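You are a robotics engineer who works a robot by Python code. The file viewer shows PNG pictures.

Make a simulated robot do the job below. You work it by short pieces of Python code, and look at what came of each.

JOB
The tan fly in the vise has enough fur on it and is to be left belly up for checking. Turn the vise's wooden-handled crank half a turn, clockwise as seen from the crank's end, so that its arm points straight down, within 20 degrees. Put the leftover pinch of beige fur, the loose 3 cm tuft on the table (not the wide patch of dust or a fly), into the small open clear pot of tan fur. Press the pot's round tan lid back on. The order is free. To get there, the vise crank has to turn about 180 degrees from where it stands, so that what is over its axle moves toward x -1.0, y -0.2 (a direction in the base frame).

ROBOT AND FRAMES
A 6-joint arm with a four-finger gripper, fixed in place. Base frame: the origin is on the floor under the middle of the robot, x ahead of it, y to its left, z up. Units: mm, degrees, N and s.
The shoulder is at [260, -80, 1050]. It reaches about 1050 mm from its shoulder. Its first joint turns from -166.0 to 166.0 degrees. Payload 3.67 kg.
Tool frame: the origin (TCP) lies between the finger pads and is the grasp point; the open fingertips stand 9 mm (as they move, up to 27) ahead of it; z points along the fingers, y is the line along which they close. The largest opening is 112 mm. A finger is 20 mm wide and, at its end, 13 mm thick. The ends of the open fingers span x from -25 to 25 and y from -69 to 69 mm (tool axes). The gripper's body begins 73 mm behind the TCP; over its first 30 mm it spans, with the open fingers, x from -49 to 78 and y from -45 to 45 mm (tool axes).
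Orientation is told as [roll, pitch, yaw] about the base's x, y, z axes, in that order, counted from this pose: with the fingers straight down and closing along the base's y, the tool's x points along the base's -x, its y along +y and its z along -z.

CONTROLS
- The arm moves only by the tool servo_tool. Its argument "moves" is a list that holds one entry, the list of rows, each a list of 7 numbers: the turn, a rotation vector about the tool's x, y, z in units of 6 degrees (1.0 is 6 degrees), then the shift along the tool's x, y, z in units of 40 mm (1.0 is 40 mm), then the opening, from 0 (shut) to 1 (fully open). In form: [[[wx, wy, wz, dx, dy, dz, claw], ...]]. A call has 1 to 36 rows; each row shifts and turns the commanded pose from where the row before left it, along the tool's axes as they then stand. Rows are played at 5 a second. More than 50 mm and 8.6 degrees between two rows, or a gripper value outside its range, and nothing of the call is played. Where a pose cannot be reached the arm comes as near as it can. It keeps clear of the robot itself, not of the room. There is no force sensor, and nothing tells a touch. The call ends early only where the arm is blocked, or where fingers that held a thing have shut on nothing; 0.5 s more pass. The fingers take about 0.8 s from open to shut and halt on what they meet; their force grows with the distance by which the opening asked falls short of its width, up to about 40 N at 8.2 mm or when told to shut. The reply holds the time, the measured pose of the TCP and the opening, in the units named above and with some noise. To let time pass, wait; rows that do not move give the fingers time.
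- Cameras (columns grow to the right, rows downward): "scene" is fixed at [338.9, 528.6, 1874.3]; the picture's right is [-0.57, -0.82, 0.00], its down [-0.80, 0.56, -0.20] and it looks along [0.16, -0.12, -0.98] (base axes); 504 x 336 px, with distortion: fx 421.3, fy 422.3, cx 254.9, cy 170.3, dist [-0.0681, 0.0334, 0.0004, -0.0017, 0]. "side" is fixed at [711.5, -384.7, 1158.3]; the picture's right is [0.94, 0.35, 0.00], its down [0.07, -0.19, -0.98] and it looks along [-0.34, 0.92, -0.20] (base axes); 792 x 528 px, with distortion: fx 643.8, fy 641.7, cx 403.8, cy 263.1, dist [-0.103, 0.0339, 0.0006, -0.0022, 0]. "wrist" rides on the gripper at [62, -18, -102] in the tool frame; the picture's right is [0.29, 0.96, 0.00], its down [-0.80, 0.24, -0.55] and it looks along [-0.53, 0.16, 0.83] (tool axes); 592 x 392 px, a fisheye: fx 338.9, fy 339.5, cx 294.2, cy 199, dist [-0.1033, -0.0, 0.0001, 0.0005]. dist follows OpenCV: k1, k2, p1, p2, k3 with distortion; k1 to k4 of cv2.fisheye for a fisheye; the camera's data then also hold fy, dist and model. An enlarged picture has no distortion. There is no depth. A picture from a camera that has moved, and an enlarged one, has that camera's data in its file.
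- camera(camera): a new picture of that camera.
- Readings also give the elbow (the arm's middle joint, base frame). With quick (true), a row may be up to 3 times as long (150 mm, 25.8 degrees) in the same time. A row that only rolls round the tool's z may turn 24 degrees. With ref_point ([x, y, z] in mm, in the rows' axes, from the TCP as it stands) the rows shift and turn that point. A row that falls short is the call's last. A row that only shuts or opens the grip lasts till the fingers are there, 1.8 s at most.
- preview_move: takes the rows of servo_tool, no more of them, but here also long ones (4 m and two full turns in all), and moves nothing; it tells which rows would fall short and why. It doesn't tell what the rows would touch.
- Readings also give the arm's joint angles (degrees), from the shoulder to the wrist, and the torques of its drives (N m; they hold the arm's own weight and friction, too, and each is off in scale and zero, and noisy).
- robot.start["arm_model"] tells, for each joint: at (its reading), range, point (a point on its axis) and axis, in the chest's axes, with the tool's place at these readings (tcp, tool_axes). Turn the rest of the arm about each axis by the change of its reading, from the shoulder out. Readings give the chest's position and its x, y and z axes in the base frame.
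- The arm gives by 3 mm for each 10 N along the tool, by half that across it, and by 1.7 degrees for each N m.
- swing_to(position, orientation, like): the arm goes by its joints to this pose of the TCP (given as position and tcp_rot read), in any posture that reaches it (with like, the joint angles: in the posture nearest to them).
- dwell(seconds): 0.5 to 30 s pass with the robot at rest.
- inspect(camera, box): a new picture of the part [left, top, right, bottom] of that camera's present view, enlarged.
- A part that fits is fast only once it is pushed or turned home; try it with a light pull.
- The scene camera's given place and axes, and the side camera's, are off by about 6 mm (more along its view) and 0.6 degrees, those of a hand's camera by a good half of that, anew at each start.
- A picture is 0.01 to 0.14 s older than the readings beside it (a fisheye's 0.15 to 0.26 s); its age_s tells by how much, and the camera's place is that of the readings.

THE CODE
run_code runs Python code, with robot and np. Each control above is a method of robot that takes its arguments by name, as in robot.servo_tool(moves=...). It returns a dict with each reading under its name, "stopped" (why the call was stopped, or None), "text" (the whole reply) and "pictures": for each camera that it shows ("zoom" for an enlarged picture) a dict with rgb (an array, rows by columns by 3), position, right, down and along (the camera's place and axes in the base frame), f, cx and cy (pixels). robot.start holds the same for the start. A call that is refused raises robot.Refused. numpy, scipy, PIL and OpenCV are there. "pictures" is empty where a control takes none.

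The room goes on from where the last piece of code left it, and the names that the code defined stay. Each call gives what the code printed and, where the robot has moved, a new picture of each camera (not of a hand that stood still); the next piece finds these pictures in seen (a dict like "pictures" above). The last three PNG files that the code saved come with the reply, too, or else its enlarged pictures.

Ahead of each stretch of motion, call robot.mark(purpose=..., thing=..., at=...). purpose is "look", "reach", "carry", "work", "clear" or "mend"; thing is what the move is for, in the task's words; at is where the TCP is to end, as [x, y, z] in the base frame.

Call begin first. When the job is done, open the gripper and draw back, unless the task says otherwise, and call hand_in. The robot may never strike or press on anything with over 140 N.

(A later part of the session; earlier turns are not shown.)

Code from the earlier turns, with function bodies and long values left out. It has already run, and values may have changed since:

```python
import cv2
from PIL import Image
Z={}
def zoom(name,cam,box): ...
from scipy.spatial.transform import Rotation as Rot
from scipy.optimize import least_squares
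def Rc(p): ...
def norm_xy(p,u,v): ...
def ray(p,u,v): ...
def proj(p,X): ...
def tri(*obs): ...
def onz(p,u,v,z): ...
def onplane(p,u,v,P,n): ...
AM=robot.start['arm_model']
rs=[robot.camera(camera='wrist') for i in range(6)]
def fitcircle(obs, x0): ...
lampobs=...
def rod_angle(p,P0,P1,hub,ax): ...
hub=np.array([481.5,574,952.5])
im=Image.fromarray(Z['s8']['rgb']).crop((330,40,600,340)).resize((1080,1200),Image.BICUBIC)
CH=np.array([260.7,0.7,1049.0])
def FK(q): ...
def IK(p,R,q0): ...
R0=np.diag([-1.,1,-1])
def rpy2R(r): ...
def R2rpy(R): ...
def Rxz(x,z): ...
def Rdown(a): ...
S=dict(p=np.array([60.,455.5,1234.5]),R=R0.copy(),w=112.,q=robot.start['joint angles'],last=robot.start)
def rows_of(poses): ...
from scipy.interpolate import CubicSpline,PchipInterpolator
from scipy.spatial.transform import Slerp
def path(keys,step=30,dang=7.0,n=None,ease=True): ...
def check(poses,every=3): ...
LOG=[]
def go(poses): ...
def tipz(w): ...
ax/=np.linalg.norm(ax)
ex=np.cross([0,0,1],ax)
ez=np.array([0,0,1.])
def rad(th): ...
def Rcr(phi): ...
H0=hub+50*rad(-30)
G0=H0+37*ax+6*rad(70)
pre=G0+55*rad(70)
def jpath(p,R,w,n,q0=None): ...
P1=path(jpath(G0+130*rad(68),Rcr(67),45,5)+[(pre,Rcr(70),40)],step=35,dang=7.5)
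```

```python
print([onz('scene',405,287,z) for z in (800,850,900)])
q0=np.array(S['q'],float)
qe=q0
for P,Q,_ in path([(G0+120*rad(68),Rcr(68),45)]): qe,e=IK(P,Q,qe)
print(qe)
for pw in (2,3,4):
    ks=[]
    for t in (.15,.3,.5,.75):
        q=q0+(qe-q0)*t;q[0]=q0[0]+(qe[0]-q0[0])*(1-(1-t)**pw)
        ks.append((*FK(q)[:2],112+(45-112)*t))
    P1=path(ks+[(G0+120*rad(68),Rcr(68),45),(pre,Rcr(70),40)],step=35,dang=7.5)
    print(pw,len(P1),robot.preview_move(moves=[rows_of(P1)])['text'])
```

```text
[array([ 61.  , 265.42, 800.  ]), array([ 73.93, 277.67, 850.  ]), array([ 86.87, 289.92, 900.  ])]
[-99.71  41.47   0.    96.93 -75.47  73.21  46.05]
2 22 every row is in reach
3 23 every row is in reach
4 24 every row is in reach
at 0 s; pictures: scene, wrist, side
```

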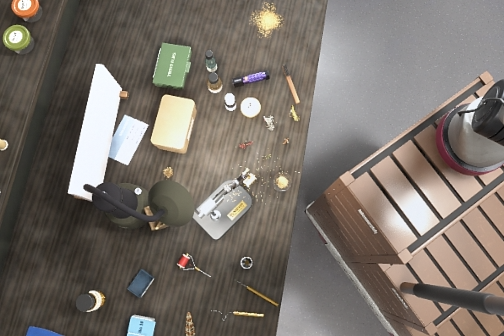

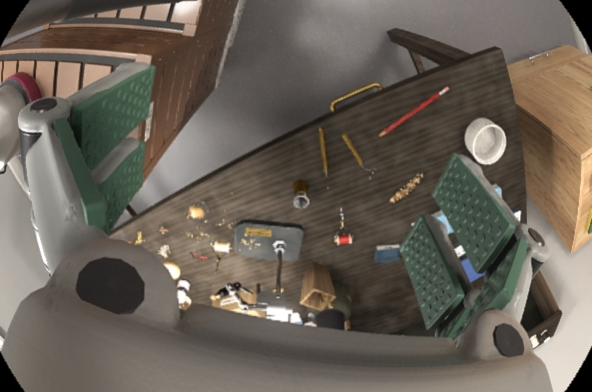

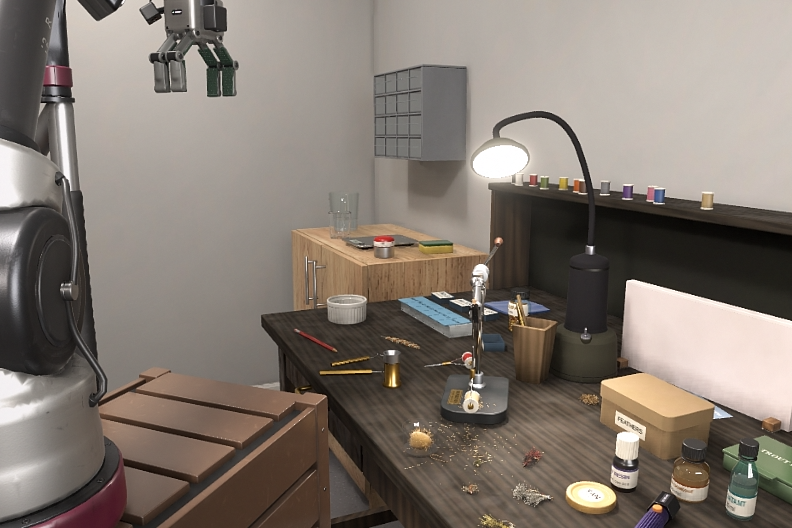

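```python
from scipy.spatial import cKDTree
def boxpts(x0,x1,y0,y1,z0,z1,d=7):
    g=[np.linspace(a,b,max(2,int(abs(b-a)/d)+1)) for a,b in((x0,x1),(y0,y1),(z0,z1))]
    P=np.array(np.meshgrid(*g)).reshape(3,-1).T
    m=np.zeros(len(P),bool)
    for i in range(3): m|=(P[:,i]==g[i][0])|(P[:,i]==g[i][-1])
    return P[m]
def tube(a,b,r,d=5):
    a=np.array(a,float);b=np.array(b,float);n=b-a;L=np.linalg.norm(n);n/=L
    u=np.cross(n,[.3,.5,.1]);u/=np.linalg.norm(u);v=np.cross(n,u)
    def ring(r):
        t=np.linspace(0,2*np.pi,max(6,int(6.3*r/d)),endpoint=False)[:,None];return r*(np.cos(t)*u+np.sin(t)*v)
    return np.vstack([a+n*s+ring(r) for s in np.linspace(0,L,max(2,int(L/d)))]+[e+ring(rr) for e in(a,b) for rr in np.arange(0,r,d)])
BODY=np.vstack([boxpts(-49,30,-45,45,-150,-73),boxpts(30,95,-45,10,-135,-85),tube([0,0,-150],[0,0,-236],48,8)])
def hand(w):
    t=tipz(w)
    return np.vstack([BODY]+[boxpts(-25,25,s*w/2,s*(w/2+14),t-50,t,5) for s in(1,-1)]+[boxpts(-25,25,s*w/2,s*(w/2+23),t-60,t-40,5) for s in(1,-1)])
ln=np.array([-.37,.67,1]);ln/=np.linalg.norm(ln);lc=np.array([502.5,599.5,1119])
neck=[onplane('s4',u,v,[493,615,0],np.cross([144,106,0],ez)) for u,v in[(212,186),(215,145),(280,115),(370,97),(440,115),(490,170),(530,270),(560,400),(563,520)]]+[np.array([637,721,970.])]
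bx=np.array([.69,-.72,0]);by=np.array([.72,.69,0])
brd=[onz('scene',124,94,760),onz('s6',395,245,750)]
OBS=dict(lamp=np.vstack([tube(lc-4*ln,lc+10*ln,48),tube(lc,lc+30*ln,30)]),neck=np.vstack([tube(a,b,7) for a,b in zip(neck,neck[1:])]),
 col=np.vstack([tube([637,721,750],[637,721,960],36),tube([637,721,750],[637,721,820],60),tube([640,672,820],[640,672,845],8)]),
 cup=np.vstack([tube([563,665,750],[563,665,845],44),tube([550,670,830],[525,678,892],5)]),
 vise=np.vstack([tube(hub,hub-45*ax,14),tube(hub-45*ax,hub-150*ax,42),tube([487,552,750],[487,552,950],8),tube([508,428,775],[508,428,940],18),tube([492,520,750],[492,520,770],78)]),
 box=boxpts(-70,70,-47,47,750,812)@np.array([bx,by,ez])+[751,505,0],resin=tube([718.5,345,750],[718.5,345,818],15),
 stacker=tube([340,555,750],[340,555,806],15))
print('board feet',brd,'board top',*tri(('scene',70,192),('side',627,281)),onz('scene',99,66,920))
OBS['board']=np.vstack([tube([*onz('scene',70,192,920)[:2],z],[*onz('scene',99,66,920)[:2],z],8,8) for z in range(760,925,15)])
TR={k:cKDTree(v) for k,v in OBS.items()}
def clear(poses,q=None):
    q=S['q'] if q is None else q;best={}
    for i,(P,Q,w) in enumerate(poses):
        q,e=IK(P,Q,q);J=FK(q)[2]
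        A=np.vstack([np.linspace(J[3],J[4],6),np.linspace(J[4],J[5],15)])
        H=hand(w)@Q.T+P
        for k,t in TR.items():
            for part,d in(('hand',t.query(H)[0].min()),('arm',t.query(A)[0].min()-65)):
                if d<best.get(k,(1e9,))[0]: best[k]=(round(float(d)),i,part)
    print({k:v for k,v in best.items() if v[0]<90});return q
ks=[]
for t in (.15,.3,.5,.75):
    q=q0+(qe-q0)*t;q[0]=q0[0]+(qe[0]-q0[0])*(1-(1-t)**2.3)
    ks.append((*FK(q)[:2],112+(45-112)*t))
ks+=[(G0+120*rad(68),Rcr(68),45),(pre,Rcr(70),36)]
P1=path(ks,step=35,dang=7.5)
q=clear(P1)
circ=[]
for th in np.arange(-30,166,15):
    ph=np.interp(th,[30,165],[70,88]);circ.append((hub+50*rad(th)+37*ax+8*rad(ph),Rcr(ph),13))
ret=[(circ[-1][0]+50*rad(88),Rcr(88),36),(np.array([400,540,980.]),Rcr(60),36)]
q=clear(circ+ret,q);print(q)
print(robot.preview_move(moves=[rows_of(ks+circ+ret)])['text'])
print(robot.preview_move(moves=[rows_of(P1)])['text'])
```

```text
board feet [array([918.03, 573.51, 760.  ]), array([704.72, 764.74, 750.  ])] board top [704.52 799.08 902.47] [4.67 4.67] [934.04 579.8  920.  ]
{'lamp': (33, 15, 'hand'), 'neck': (84, 14, 'hand'), 'vise': (21, 21, 'hand')}
{'lamp': (36, 0, 'hand'), 'cup': (61, 13, 'hand'), 'vise': (15, 11, 'hand'), 'stacker': (57, 13, 'hand')}
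[-97.75  38.3    0.   109.25 -74.84  63.61  53.2 ]
every row is in reach
every row is in reach
at 0 s; pictures: scene, wrist, side
```

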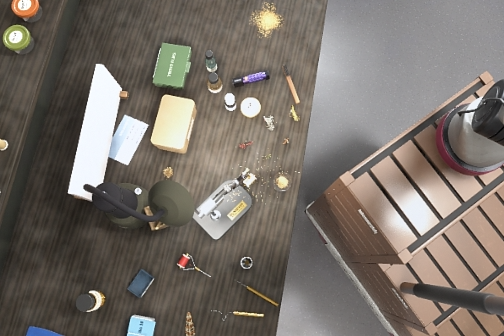

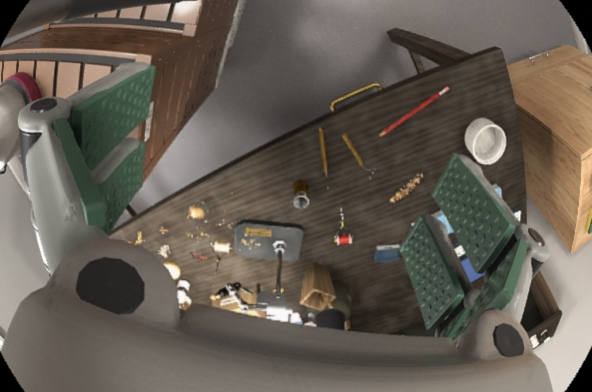

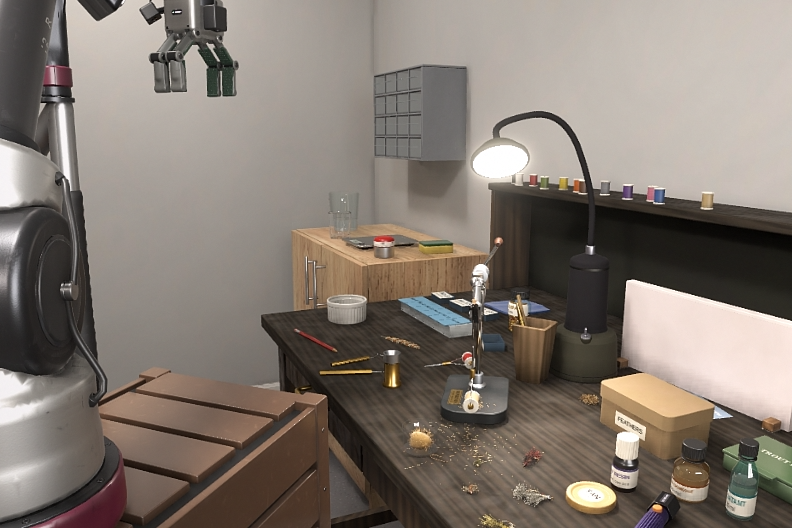

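```python
robot.mark(purpose='reach',thing="the vise's wooden-handled crank",at=pre.round(1).tolist())
r=go(P1)
zoom('w3','wrist',[170,90,400,290]);
zoom('s9','side',[400,190,540,300]);
```

```text
t 5.6 cmd [ 442.98  604.5  1016.66] meas-cmd [-1.48 -0.2   2.04] rot err [0.04 0.31 0.11] w 37.6 stopped None tq [-1.66, -32.17, 0.06, -12.05, -1.1, 1.55, -0.7]
w3 (592, 592, 3) {'position': array([ 362.5,  527. , 1071.3]), 'right': array([-0.28, -0.34, -0.9 ]), 'down': array([-0.74,  0.67, -0.03]), 'along': array([ 0.62,  0.65, -0.44]), 'f': 784.5, 'cx': 322.3, 'cy': 321.0, 'age_s': 0.197}
s9 (524, 792, 3) {'position': array([ 711.5, -384.7, 1158.3]), 'right': array([0.94, 0.35, 0.  ]), 'down': array([ 0.07, -0.19, -0.98]), 'along': array([-0.34,  0.92, -0.2 ]), 'f': 3034.8, 'cx': 81.3, 'cy': 348.2, 'age_s': 0.103}
at 6 s; pictures: scene, wrist, side, w3.png, s9.png
```

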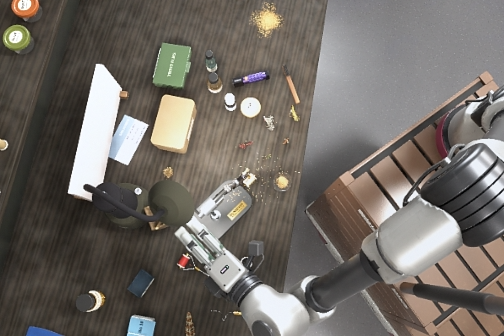

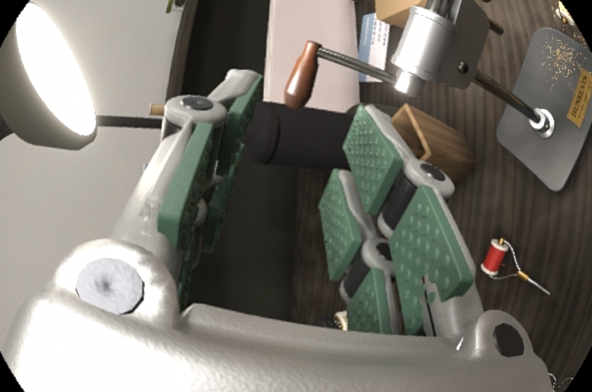

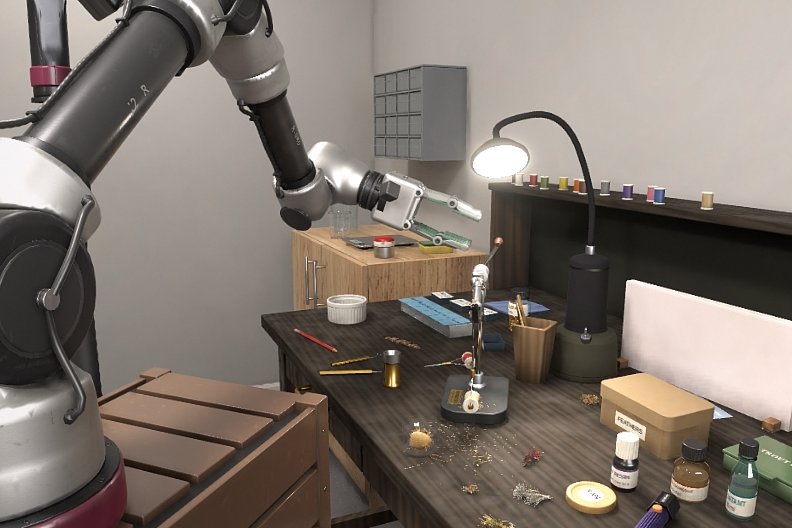

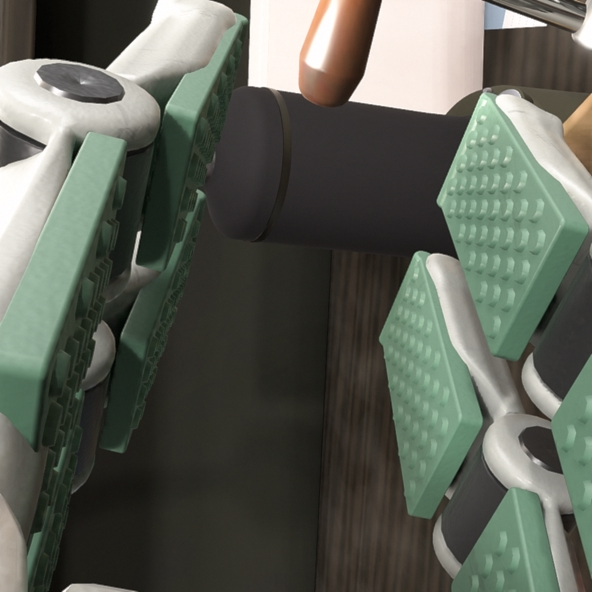

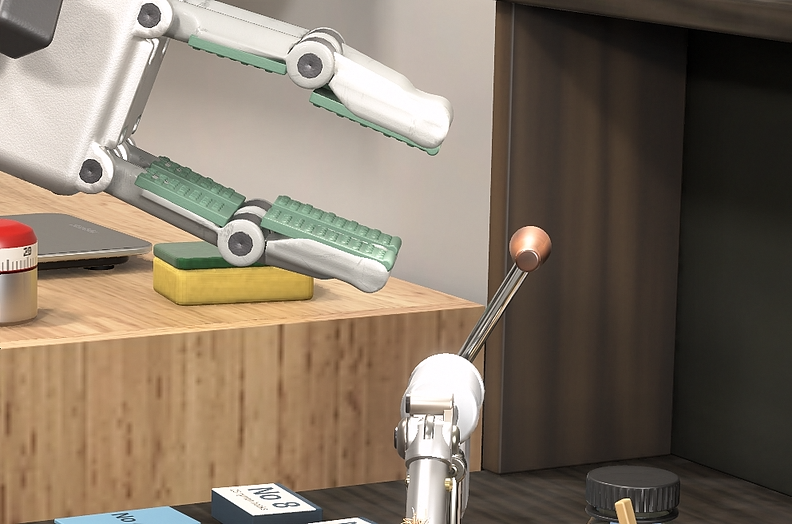

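```python
Z['wA']=seen['wrist'];poseA=(S['p'].copy(),S['R'].copy(),r)
zoom('w4','wrist',[270,0,470,150]);
zoom('t9','scene',[160,195,280,295]);
def overlay(name,pts,out,scale=2,col=(255,0,0)):
    p=Z[name];im=cv2.resize(p['rgb'],None,fx=scale,fy=scale,interpolation=cv2.INTER_CUBIC)
    for u,v in proj(p,pts): cv2.circle(im,(int((u+.5)*scale),int((v+.5)*scale)),2,col,-1)
    Image.fromarray(im).save(out)
def padpts(w):
    t=tipz(w);return np.array([[x,s*w/2,z] for x in(-25,-5,5,25) for s in(1,-1) for z in(t,t-46)]+[[25,s*28,-73] for s in(1,-1)])
print(r['text'],FK(r['joint angles'])[0])
print('cam in tool (cmd)',S['R'].T@(Z['wA']['position']-S['p']), 'at start',R0.T@(Z['wrist']['position']-[60,455.5,1234.5]))
overlay('w3',padpts(37.6)@S['R'].T+S['p'],'o1.png')
```

```text
w4 (592, 592, 3) {'position': array([ 362.5,  527. , 1071.3]), 'right': array([-0.28, -0.34, -0.9 ]), 'down': array([-0.74,  0.67, -0.03]), 'along': array([ 0.62,  0.65, -0.44]), 'f': 711.6, 'cx': 60.6, 'cy': 647.9, 'age_s': 0.197}
t9 (332, 504, 3) {'position': array([ 338.9,  528.6, 1874.3]), 'right': array([-0.57, -0.82,  0.  ]), 'down': array([-0.8 ,  0.56, -0.2 ]), 'along': array([ 0.16, -0.12, -0.98]), 'f': 1387.7, 'cx': 367.5, 'cy': -81.4, 'age_s': 0.088}
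t: 5.6
position: [441.5, 604.3, 1018.7]
tcp_rot: [-69.7, -0.1, 100.6]
grip_width: 37.6
joint angles: [-94.3, 43.9, 0.0, 97.4, -81.6, 70.5, 48.9]
joint torques: [-1.66, -32.17, 0.06, -12.05, -1.1, 1.55, -0.7]
elbow: [233.0, 243.7, 1327.9]
joints allow a turn about the tool's z of: [120.0, -220.0]
chest position: [261.5, 0.8, 1048.5]
chest axes: [[1.0, -0.0001, -0.001], [0.0001, 1.0, -0.0014], [0.001, 0.0014, 1.0]] [ 439.83  601.64 1020.76]
cam in tool (cmd) [  61.55  -19.45 -106.31] at start [  61.6  -17.7 -102.4]
at 6 s; pictures: w4.png, t9.png, o1.png
```

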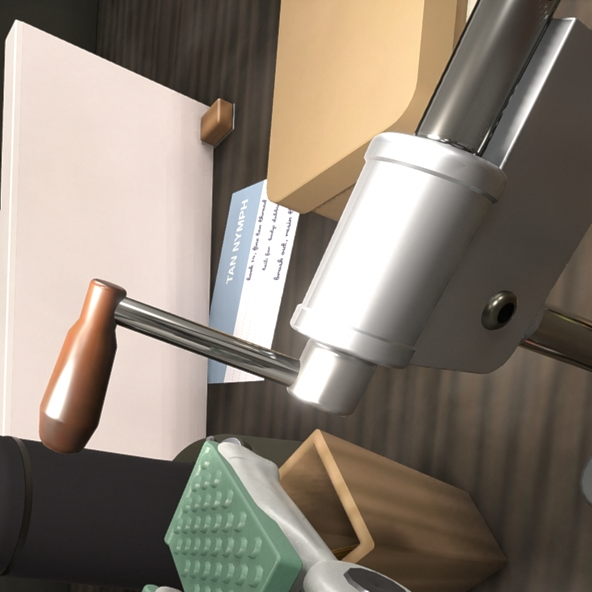

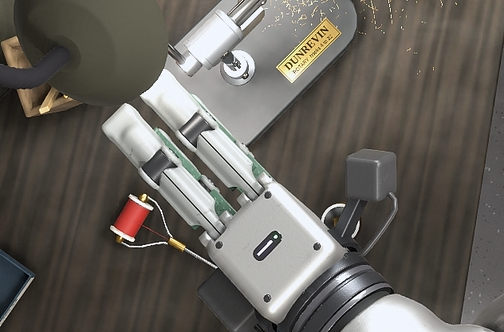

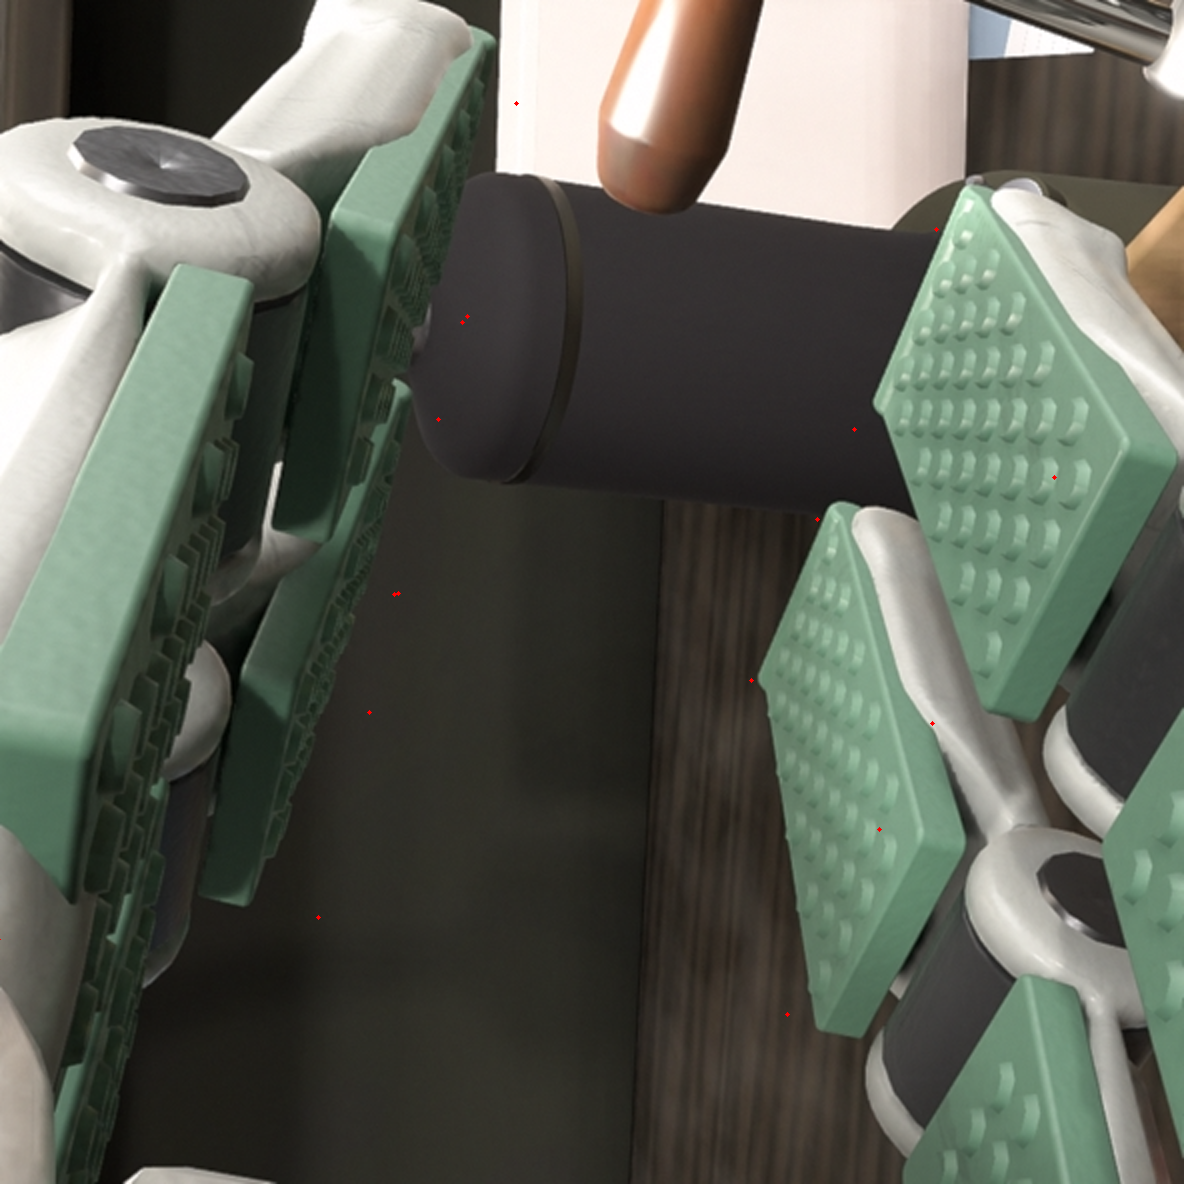

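```python
def meas(r): return np.array(r['position'],float),rpy2R(r['tcp_rot'])
POSE={'0':meas(robot.start),'A':meas(poseA[2])}
WP={'wrist':'0','w1':'0','w2':'0','wA':'A','w3':'A','w4':'A','s7':'0','s9':'A','t9':'A'}
for k,n in(('0','wrist'),('A','wA')):
    p,R=POSE[k];print(R.T@(Z[n]['position']-p),(R.T@Rc(Z[n])).round(4).tolist())
MP=POSE['0'][1].T@(Z['wrist']['position']-POSE['0'][0]);MR=POSE['0'][1].T@Rc(Z['wrist'])
def crop(name,box,out,s=4):
    a=Z[name]['rgb'] if isinstance(name,str) else name['rgb']
    Image.fromarray(a).crop(box).resize(((box[2]-box[0])*s,(box[3]-box[1])*s),Image.BICUBIC).save(out)
PTS={
'tuft':[('t2',170,75),('s2',580,133)],
'lid':[('t4',198,178),('s2',591,400)],
'potfur':[('t8',247,167),('s5',335,255),('w1',106,152)],
'fly':[('t3',393,38),('s3',299,462),('w2',80,330)],
'label':[('t3',343,267),('s2',206,122),('w1',268,202)],
'greenfly':[('t1',337,49),('s2',271,307),('w1',84,211)],
'bobbin':[('t3',416,89),('s2',252,137),('w1',174,241)],
'stacker':[('scene',246.5,263),('s1',163,313),('w1',373,126)],
'hub':[('t3',126,291),('w2',503,394),('w4',333,372)],
'barF':[('t3',197,222),('w2',382,387),('w4',438,160),('s8',351,397)],
'hnear':[('w4',108,286),('s8',510,128)],
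'hfat':[('w4',70,415),('s8',515,102)],
'red':[('t9',133,217),('w1',481,221),('wA',494.5,257)],
'foot':[('t7',50,32),('w4',215,122)],
}
# tool-frame features: (picture,u,v,function of gripper parameters)
TF=[]
for (x,s,e),(u,v) in {(25,1,0):(968,190),(5,1,0):(876,405),(25,1,1):(1125,443),(5,1,1):(988,708),(-5,1,0):(832,505),(-25,1,0):(760,680),(-5,1,1):(922,842),(-25,1,1):(818,1028),(25,-1,0):(492,40),(25,-1,1):(385,232),(5,-1,1):(330,535),(-5,-1,0):(412,388),(-5,-1,1):(288,680),(-25,-1,1):(248,903)}.items():
    TF.append(('w3',u/2-.25,v/2-.25,lambda g,x=x,s=s,e=e:[np.sign(x)*(g[0] if abs(x)>10 else g[1]),s*g[2],g[3]-e*g[4]]))
TF+=[('s9',149,15,lambda g:[g[5],-g[6],g[7]]),('s9',91,171,lambda g:[g[5],g[6],g[7]]),('s7',432,146,lambda g:[-g[5],-g[6],g[7]]),('s7',520,165,lambda g:[-g[5],g[6],g[7]]),
 ('wA',110,286,lambda g:[g[5],-g[6],g[7]]),('wA',509,341,lambda g:[g[5],g[6],g[7]]),
 ('s9',310,66,lambda g:[g[8],-g[9],g[10]]),('s9',240,244,lambda g:[g[8],g[9],g[10]]),('w3',81,80,lambda g:[g[8],-g[9],g[10]]),('wA',433,171,lambda g:[g[8],g[9],g[10]]),
 ('t9',268.5,245.5,lambda g:[0,-g[11],g[12]])]
g0=np.array([25,5,19.3,26.8,42,27,28,-74,26,32,-20,36,-100.]);gs=np.array([.3,.5,.6,.6,5,3,3,3,3,3,4,4,10])
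def camof(n,x,poses):
    p=dict(Z[n])
    if n[0]=='w':
        P,R=poses[WP[n]];pos=P+R@(MP+x[12:15]);M=R@Rot.from_rotvec(np.radians(x[15:18])).as_matrix()@MR
    else:
        o=0 if (n[0]=='t' or n=='scene') else 6
        pos=p['position']+x[o:o+3];M=Rot.from_rotvec(np.radians(x[o+3:o+6])).as_matrix()@Rc(p)
    p.update(position=pos,right=M[:,0],down=M[:,1],along=M[:,2]);return p
def BA(verbose=True):
    global CX,BP,BX,BG
    ks=list(POSE);ns=list(PTS);X0=np.array([tri(*PTS[n])[0] for n in ns])
    ng=len(g0)
    def unpack(x):
        d=x[18+ng:18+ng+6*len(ks)].reshape(-1,6)
        return x[18:18+ng],{k:(POSE[k][0]+e[:3],Rot.from_rotvec(np.radians(e[3:])).as_matrix()@POSE[k][1]) for k,e in zip(ks,d)},d,x[18+ng+6*len(ks):].reshape(-1,3)
    def f(x,show=False):
        g,ps,d,X=unpack(x);C={};out=[]
        def e(n,u,v,P,mm):
            if n not in C: C[n]=camof(n,x,ps)
            c=C[n];k=c['f']/np.linalg.norm(P-c['position']);er=proj(c,P)[0]-[u,v]
            out.append(er/np.hypot(1.0,mm*k));return (er/k).round(1).tolist()
        for n,P in zip(ns,X):
            es=[e(*o,P,1.0 if n in('tuft','potfur','greenfly','foot','bobbin') else .5) for o in PTS[n]]
            if show: print(n,P,es)
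        es=[e(n,u,v,ps[WP[n]][0]+ps[WP[n]][1]@np.array(fn(g)),.3) for n,u,v,fn in TF]
        if show: print(es)
        return np.r_[np.ravel(out),x[:18]/np.array([5]*3+[.45]*3+[5]*3+[.45]*3+[3]*3+[.3]*3),(g-g0)/gs,(d/np.array([.8]*3+[.15]*3)).ravel()]
    s=least_squares(f,np.r_[np.zeros(18),g0,np.zeros(6*len(ks)),X0.ravel()],loss='soft_l1',f_scale=2)
    BG,BP,d,X=unpack(s.x);CX=s.x[:18];BX=dict(zip(ns,X))
    if verbose: f(s.x,True)
    print('cams',CX.reshape(3,6),'g',BG,'poses',d)
BA()
def C(n): return camof(n,CX,{**POSE,**BP})
```

```text
[  61.98  -18.3  -103.59] [[0.288, -0.7969, -0.5311], [0.9577, 0.2402, 0.1589], [0.0009, -0.5543, 0.8323]]
[  61.36  -17.56 -104.45] [[0.2868, -0.7987, -0.5289], [0.958, 0.2376, 0.1607], [-0.0026, -0.5528, 0.8333]]
tuft [661.4  594.99 754.68] [[0.4, 0.4], [0.6, -0.1]]
lid [686.29 305.59 758.88] [[-0.2, -0.2], [-0.2, 0.0]]
potfur [461.11 357.48 764.82] [[-0.1, 0.1], [-0.3, 0.1], [-0.1, 0.4]]
fly [509.52 437.75 939.73] [[0.2, 0.2], [0.2, -0.0], [-0.0, -0.0]]
label [468.04 498.97 771.  ] [[-0.2, 0.0], [0.1, -0.2], [-0.5, -0.7]]
greenfly [542.64 345.32 752.6 ] [[0.3, 0.3], [0.1, 0.1], [0.1, 0.3]]
bobbin [511.29 429.22 797.3 ] [[-0.5, 0.1], [0.1, -0.3], [-0.7, -0.8]]
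stacker [343.56 555.19 806.76] [[-0.3, -1.2], [-0.3, 0.1], [0.2, 0.2]]
hub [485.8  574.54 951.81] [[-0.1, 0.0], [-0.5, 0.2], [0.1, 0.3]]
barF [492.15 536.74 952.92] [[1.4, -1.3], [0.8, 0.2], [-0.5, 0.2], [-0.5, 0.5]]
hnear [510.6  577.92 995.49] [[0.4, 0.1], [0.2, -0.4]]
hfat [505.61 605.1  995.42] [[0.1, 0.0], [0.1, -0.1]]
red [439.79 686.45 765.24] [[-0.1, 0.2], [-0.2, 0.0], [0.1, -0.0]]
foot [922.22 576.89 759.74] [[-0.6, 0.5], [0.2, -0.5]]
[[0.7, -0.0], [0.9, -0.3], [-0.5, -0.1], [-0.6, 0.0], [0.9, 0.2], [1.0, -0.4], [-0.6, -0.5], [-0.5, 0.1], [-1.2, -0.5], [0.8, 0.1], [0.1, 0.5], [-1.4, -0.3], [0.7, 0.5], [0.2, 0.4], [-0.0, 0.3], [-0.0, -0.1], [-0.1, -0.5], [0.1, 0.4], [-0.1, -0.1], [-0.1, 0.0], [-0.1, 0.0], [0.2, -0.2], [-0.1, -0.0], [-0.0, -0.0], [-0.6, 0.5]]
cams [[ 0.78 -0.49  1.52  0.09 -0.18  0.07]
 [-0.65 -1.25  1.74  0.15 -0.02 -0.16]
 [-7.55  2.13  5.96 -0.02  0.08 -0.13]] g [  24.63    5.37   20.4    26.54   44.93   26.02   27.84  -78.07   26.36   31.91  -22.35   33.51 -106.14] poses [[ 0.38 -0.13  0.38 -0.03 -0.24 -0.07]
 [-0.38  0.17 -0.47  0.04  0.07  0.03]]
at 6 s; pictures: none, as the robot has not moved
```

```python
g0=np.r_[g0,1.2];gs=np.r_[gs,1.0];gs[0]=.6;gs[2]=1
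PADA={(25,1,0):(968,190),(5,1,0):(876,405),(25,1,1):(1125,443),(5,1,1):(988,708),(-5,1,0):(832,505),(-25,1,0):(760,680),(-5,1,1):(922,842),(-25,1,1):(818,1028),(25,-1,0):(492,40),(25,-1,1):(385,232),(5,-1,1):(330,535),(-5,-1,0):(412,388),(-5,-1,1):(288,680),(-25,-1,1):(248,903)}
TF[:14]=[('w3',u/2-.25,v/2-.25,lambda g,x=x,s=s,e=e:[np.sign(x)*(g[0] if abs(x)>10 else g[1]),s*(g[2]+e*g[13]),g[3]-e*g[4]]) for (x,s,e),(u,v) in PADA.items()]
BA()
d=BX['hub']-BX['fly'];print(d/np.linalg.norm(d[:2]));d=BX['hfat']-BX['hnear'];print(d,d/np.linalg.norm(d))
print('handle end',onplane(C('w4'),63,443,BX['hfat'],ez))
print('fat dia',np.linalg.norm(onplane(C('s8'),476.5,102,BX['hfat'],ax)-onplane(C('s8'),553.5,102,BX['hfat'],ax)))
a=onplane(C('s8'),395,306,BX['hub']+ax,ax);b=onplane(C('s8'),500,142,BX['hub']+ax,ax);print(a,b,a+(b-a)*(BX['hub'][2]-a[2])/(b[2]-a[2]))
# base plate's long edge gives the axle's heading
for n,A_,B_ in(('t1',(196,291),(281,197)),('t3',(283,299),(372,208))):
    d=onz(C(n),*A_,771)-onz(C(n),*B_,771);print((d/np.linalg.norm(d)).round(3).tolist())
```

```text
tuft [662.59 595.64 754.69] [[0.3, 0.4], [0.5, -0.1]]
lid [687.83 306.16 759.08] [[-0.1, -0.1], [-0.1, 0.0]]
potfur [462.57 357.58 764.7 ] [[-0.1, 0.1], [-0.3, 0.2], [-0.0, 0.5]]
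fly [510.65 437.92 939.67] [[0.2, 0.2], [0.3, -0.1], [-0.0, -0.0]]
label [469.31 499.16 770.84] [[-0.3, -0.0], [0.0, -0.2], [-0.5, -0.7]]
greenfly [544.15 345.5  752.66] [[0.4, 0.2], [0.1, 0.1], [0.2, 0.4]]
bobbin [512.63 429.42 797.25] [[-0.5, 0.0], [0.1, -0.3], [-0.6, -0.8]]
stacker [344.75 555.34 806.3 ] [[-0.6, -1.3], [-0.3, 0.1], [0.2, 0.2]]
hub [486.69 574.75 951.78] [[-0.1, -0.0], [-0.5, 0.2], [0.1, 0.4]]
barF [493.14 536.96 952.81] [[1.4, -1.4], [0.8, 0.2], [-0.5, 0.2], [-0.5, 0.5]]
hnear [511.48 578.11 995.39] [[0.4, 0.1], [0.2, -0.4]]
hfat [506.48 605.3  995.32] [[0.2, 0.0], [0.1, -0.1]]
red [440.53 686.54 765.67] [[-0.1, 0.1], [-0.1, 0.1], [0.1, -0.1]]
foot [923.46 578.54 759.94] [[-1.0, 0.8], [0.3, -0.8]]
[[-0.1, -0.2], [0.1, -0.2], [0.1, -0.0], [-0.1, 0.1], [0.1, 0.2], [0.1, -0.3], [-0.0, -0.6], [0.1, -0.0], [0.1, 0.0], [0.3, -0.1], [-0.4, 0.3], [-0.2, 0.3], [0.3, 0.2], [-0.3, 0.0], [-0.0, 0.3], [-0.1, -0.1], [-0.1, -0.4], [0.1, 0.4], [-0.1, -0.1], [-0.1, 0.1], [-0.0, 0.0], [0.2, -0.1], [-0.1, -0.0], [0.1, 0.0], [-0.6, 0.5]]
cams [[ 0.85 -0.65  1.79  0.09 -0.24  0.19]
 [ 0.49 -0.74  2.19  0.14 -0.13 -0.12]
 [-7.1   2.12  6.94  0.03 -0.16 -0.11]] g [  24.68    5.31   19.27   26.52   43.75   26.35   27.85  -77.18   26.48   31.94  -21.46   33.35 -105.42    1.74] poses [[ 0.26  0.    0.34  0.01 -0.14 -0.02]
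 [-0.3   0.03 -0.45  0.02  0.05 -0.02]]
[-0.17  0.99  0.09]
[-5.   27.19 -0.08] [-0.18  0.98 -0.  ]
handle end [504.87 611.68 995.32]
fat dia 13.84411948753639
[491.85 576.73 961.72] [509.23 579.94 992.08] [486.16 575.67 951.78]
[-0.228, 0.974, 0.0]
[-0.193, 0.981, 0.0]
at 6 s; pictures: none, as the robot has not moved
```

```python
hub=np.array([486.3,574.8,951.8]);RC=50.3;AXO=38
S['p'],S['R']=BP['A'][0].copy(),BP['A'][1].copy()
G0=hub+RC*rad(-30)+AXO*ax+7*rad(70)
print(hub+RC*rad(-30)+26.3*ax,G0)
robot.mark(purpose='reach',thing="the vise's wooden-handled crank",at=G0.round(1).tolist())
r=go(path([(G0,Rcr(70),26)],step=20))
def snap(k,r):
    POSE[k]=meas(r)
def zz(name,cam,box,k):
    p=robot.inspect(camera=cam,box=box)['pictures']['zoom'];Z[name]=p;WP[name]=k
    Image.fromarray(p['rgb']).save(name+'.png')
snap('B',r);zz('w5','wrist',[190,70,420,270],'B');zz('s10','side',[425,200,545,290],'B')
```

```text
[506.24 605.24 995.36] [497.64 615.55 997.76]
t 7.2 cmd [497.64 615.55 997.76] meas-cmd [ 0.56 -0.65 -0.06] rot err [-0.1  -0.02 -0.19] w 25.6 stopped None tq [-1.68, -33.82, 0.19, -13.11, -1.21, 1.51, -0.59]
at 7 s; pictures: scene, wrist, side, w5.png, s10.png
```

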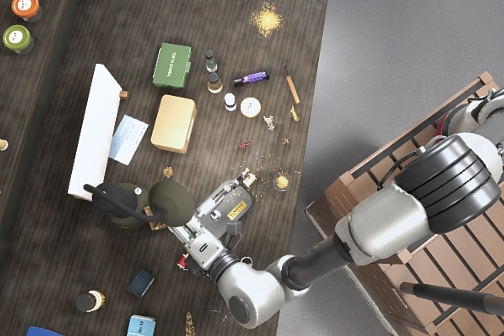

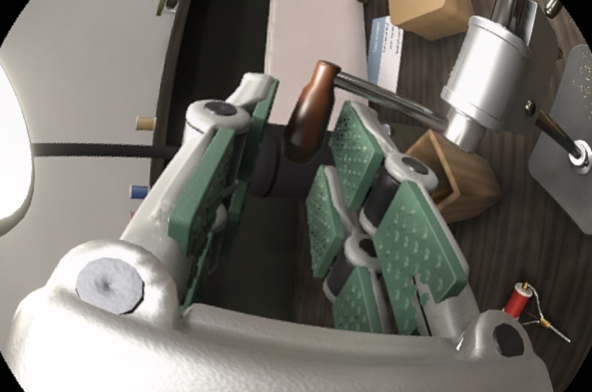

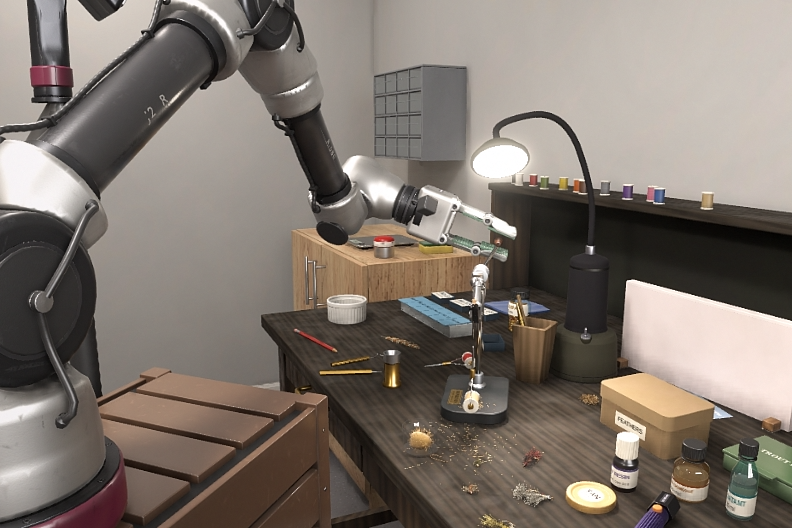

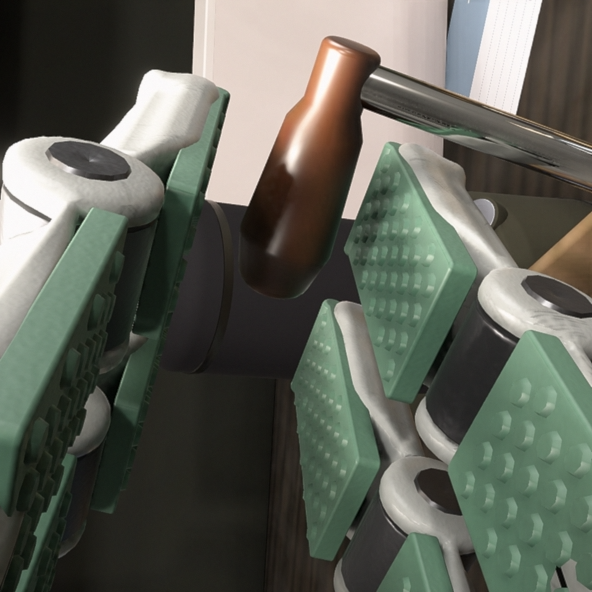

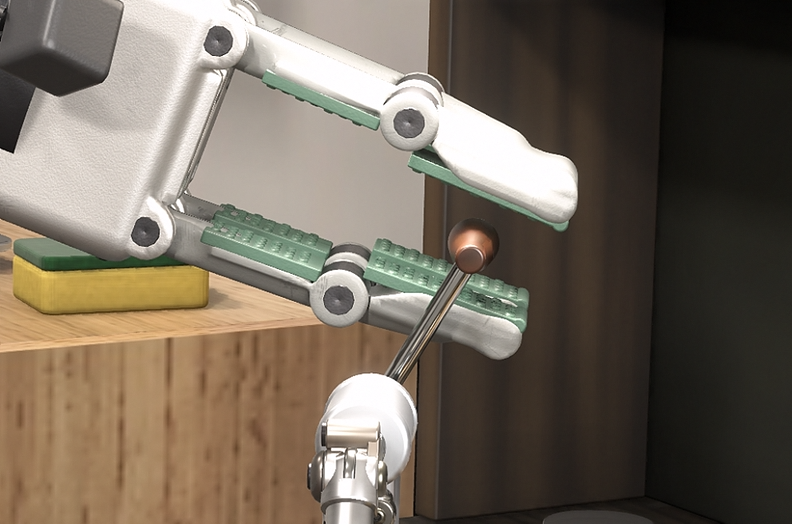

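```python
TF+=[('s10',218,41,lambda g:[g[5],-g[6],g[7]]),('s10',146,232,lambda g:[g[5],g[6],g[7]])]
PTS['hnear']+=[('w5',351,50)];PTS['hfat']+=[('w5',286,252)]
BA(False)
P,R=BP['B'];hf=R.T@(BX['hfat']-P);print('handle in tool',hf,R.T@(BX['hnear']-P),'hub',BX['hub'],BX['hfat'],'tcp',P)
if abs(hf[1])<1.2:
    robot.mark(purpose='reach',thing="the vise's wooden-handled crank",at=G0.round(1).tolist())
    r=go([(G0,Rcr(70),11.0)])
    def crk(th,w=11.0):
        ph=np.interp(th,[30,165],[70,88]);zt=np.interp(th,[-30,30,120,170],[7,14,14,10])
        return (hub+RC*rad(th)+AXO*ax+zt*rad(ph),Rcr(ph),w)
    if 10.5<r['grip_width']<15:
        robot.mark(purpose='work',thing="the vise's wooden-handled crank",at=crk(0)[0].round(1).tolist())
        r=go([crk(t) for t in(-27,-22,-16,-10,-4,0)])
    snap('C',r);zz('w6','wrist',[190,70,420,270],'C');zz('s11','side',[425,200,545,290],'C')
```

```text
cams [[ 0.93 -0.63  1.81  0.09 -0.22  0.19]
 [ 0.56 -0.76  2.13  0.14 -0.11 -0.12]
 [-7.09  2.12  6.82  0.03 -0.15 -0.1 ]] g [  24.7     5.31   19.28   26.51   43.79   26.32   27.91  -77.27   26.5    31.95  -21.53   33.33 -105.47    1.73] poses [[ 0.28  0.    0.36  0.01 -0.14 -0.02]
 [-0.31  0.   -0.5   0.02  0.05 -0.01]
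 [-0.01  0.03  0.04  0.01 -0.01 -0.01]]
handle in tool [10.71  0.24  6.76] [38.89 -0.01  6.88] hub [486.6  574.67 951.75] [506.28 605.51 995.22] tcp [498.19 614.93 997.74]
t 8.2 cmd [497.64 615.55 997.76] meas-cmd [ 0.86 -0.55 -0.46] rot err [ 0.17 -0.38 -0.09] w 12.7 stopped None tq [-1.47, -35.85, 0.14, -13.24, -1.33, 2.01, -0.71]
t 9.8 cmd [ 469.68  610.37 1005.69] meas-cmd [ 1.52 -1.17 -1.59] rot err [ 0.37 -0.34 -0.19] w 13.3 stopped None tq [-2.84, -36.97, 0.17, -13.31, -1.43, 2.35, -0.62]
at 10 s; pictures: scene, wrist, side, w6.png, s11.png
```

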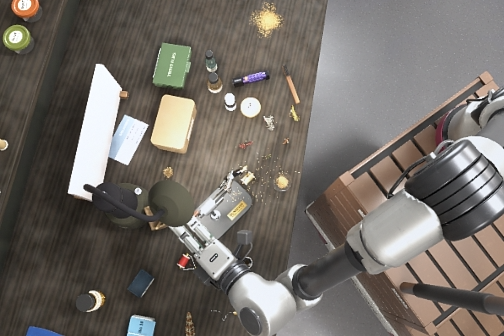

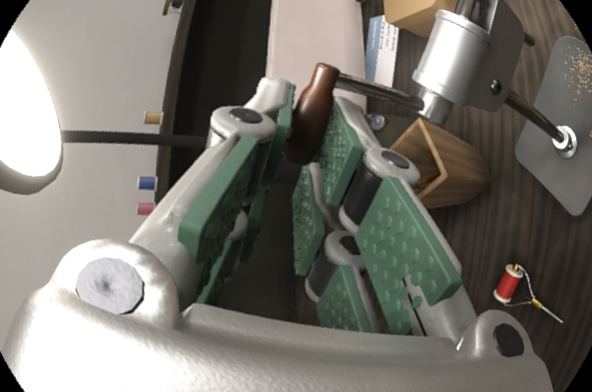

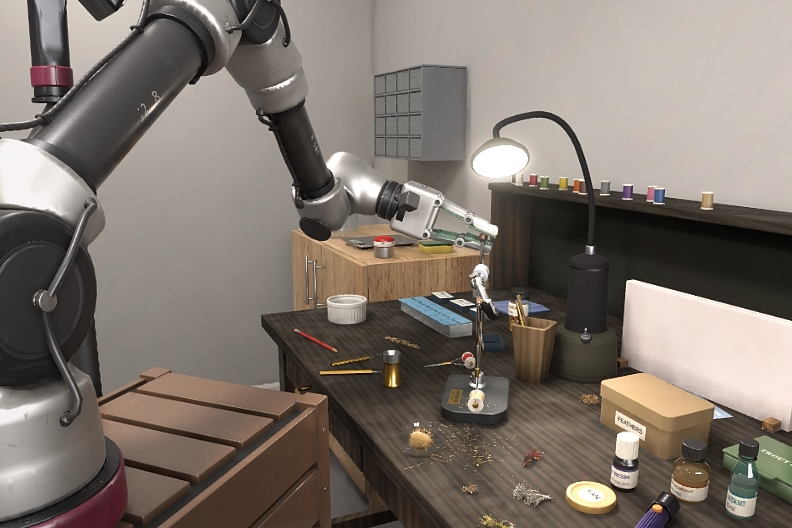

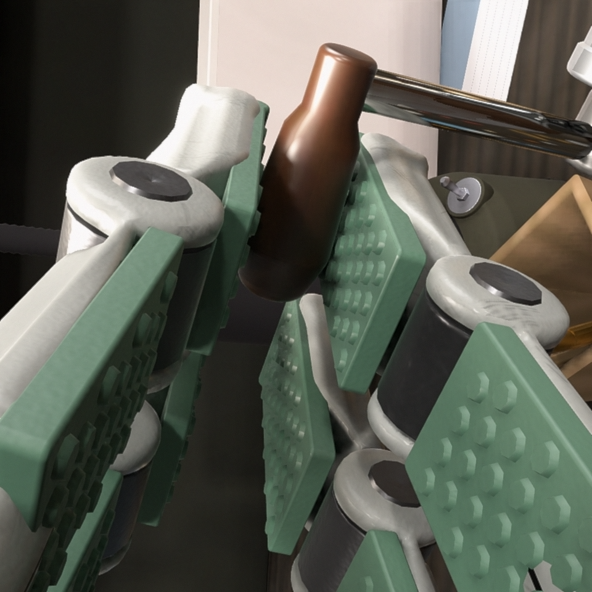

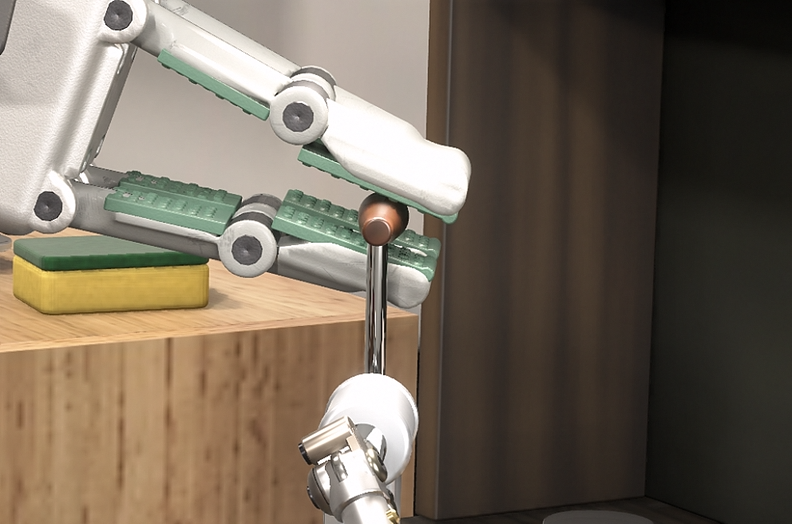

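```python
def crank_angle(n,u,v):
    X=onplane(C(n),u,v,hub-1.4*ax,ax);d=X-hub
    return X,np.degrees(np.arctan2(d@ex,d[2])),np.hypot(d@ex,d[2])
print(crank_angle('s10',471,259.5));X,a,rr=crank_angle('s11',377,232);print(X,a,rr)
P,R=POSE['C'];print(R.T@(X-P), R.T@(tri((C('w6'),347,56),(C('s11'),377,232))[0]-P))
print(onplane(C('s11'),117,16,P+R[:,0]*26.3,ax)-(P+R@[26.3,-27.9,-77.3]),onplane(C('s11'),48,206,P+R[:,0]*26.3,ax)-(P+R@[26.3,27.9,-77.3]))
```

```text
(array([511.45, 578.03, 995.18]), np.float64(-30.273617186437793), np.float64(50.22665933584064))
[ 486.81  573.47 1001.83] -0.3017961522674523 50.03285792369937
[37.96 -1.06  9.15] [37.88 -0.57  9.09]
[0.43 0.14 0.74] [ 0.86 -0.12  0.84]
at 10 s; pictures: none, as the robot has not moved
```

```python
RC=50.1
def crk(th,w=11.0):
    ph=np.interp(th,[30,165],[70,88]);zt=np.interp(th,[-30,0,30,120,170],[7,10,12,12,9])
    return (hub+RC*rad(th)+AXO*ax+zt*rad(ph),Rcr(ph),w)
robot.mark(purpose='work',thing="the vise's wooden-handled crank",at=crk(165)[0].round(1).tolist())
r=go([crk(t) for t in[3]+list(range(9,130,8))+[135,138]])
snap('D',r);zz('w7','wrist',[190,40,420,270],'D');zz('s12','side',[410,240,545,330],'D')
```

```text
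t 14.0 cmd [435.73 604.08 915.63] meas-cmd [ 0.47 -1.18 -0.73] rot err [-0.3  -0.56 -0.09] w 13.3 stopped None tq [-1.48, -32.18, 0.66, -9.72, -0.43, 1.15, -0.71]
at 14 s; pictures: scene, wrist, side, w7.png, s12.png
```

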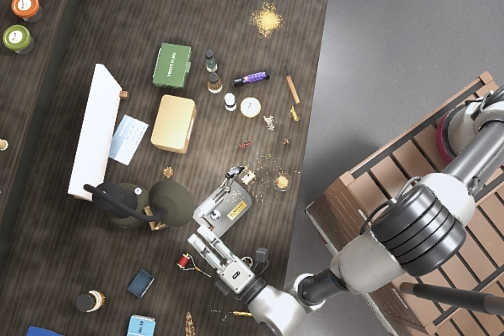

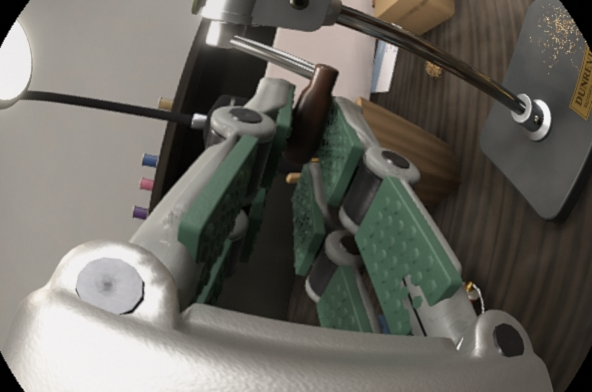

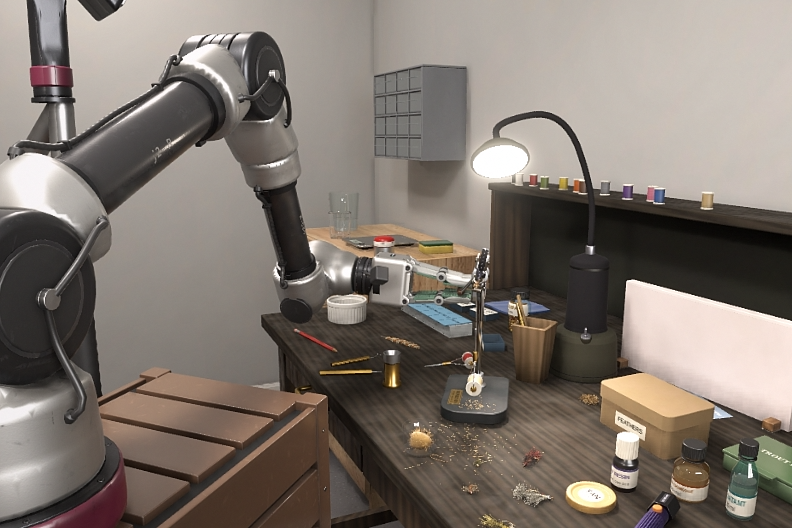

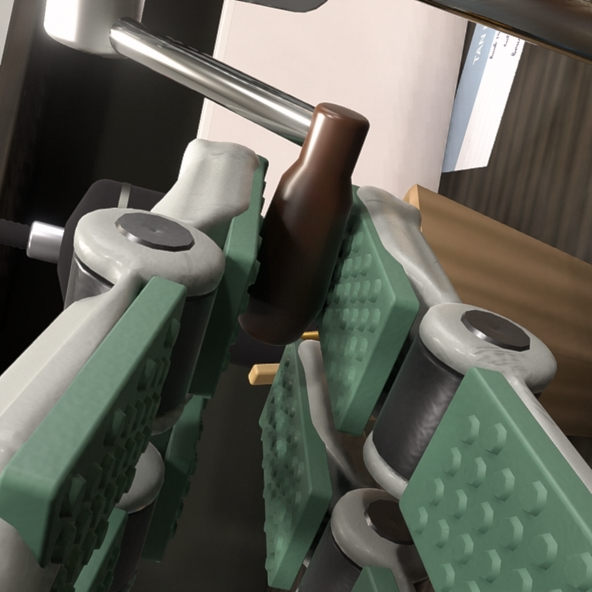

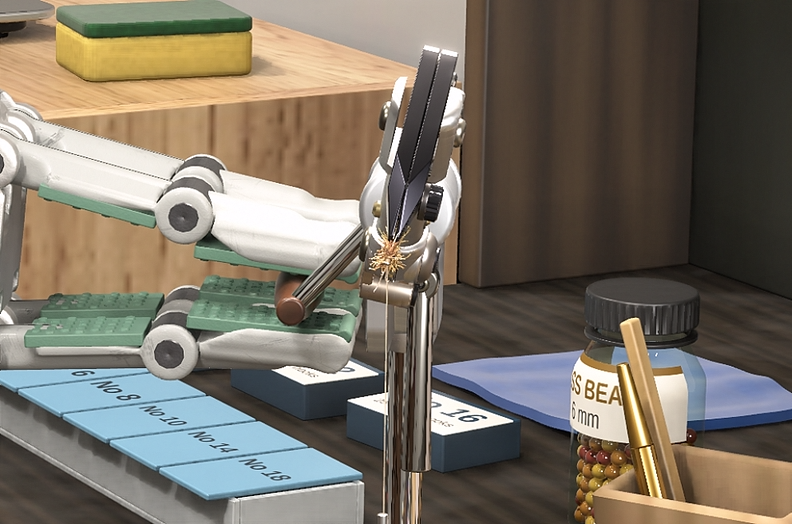

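```python
X,a,rr=crank_angle('s12',290,310);print(X,a,rr);P,R=POSE['D'];print(R.T@(X-P))
end=165+np.clip(138-a,-2,2)*0.7
r=go([crk(t) for t in(141,147,154,160,end-1.5,end)])
snap('E',r);zz('w8','wrist',[190,10,420,240],'E');zz('s13','side',[430,245,535,315],'E')
```

```text
[454.34 567.46 914.93] 138.37264431583844 49.325585882310875
[38.13 -0.78 11.42]
t 15.6 cmd [457.26 608.07 903.8 ] meas-cmd [ 0.54 -2.77 -0.4 ] rot err [ 0.26 -0.29 -0.29] w 12.8 stopped None tq [-1.74, -34.03, 0.35, -9.63, -0.78, 1.46, -0.59]
at 16 s; pictures: scene, wrist, side, w8.png, s13.png
```

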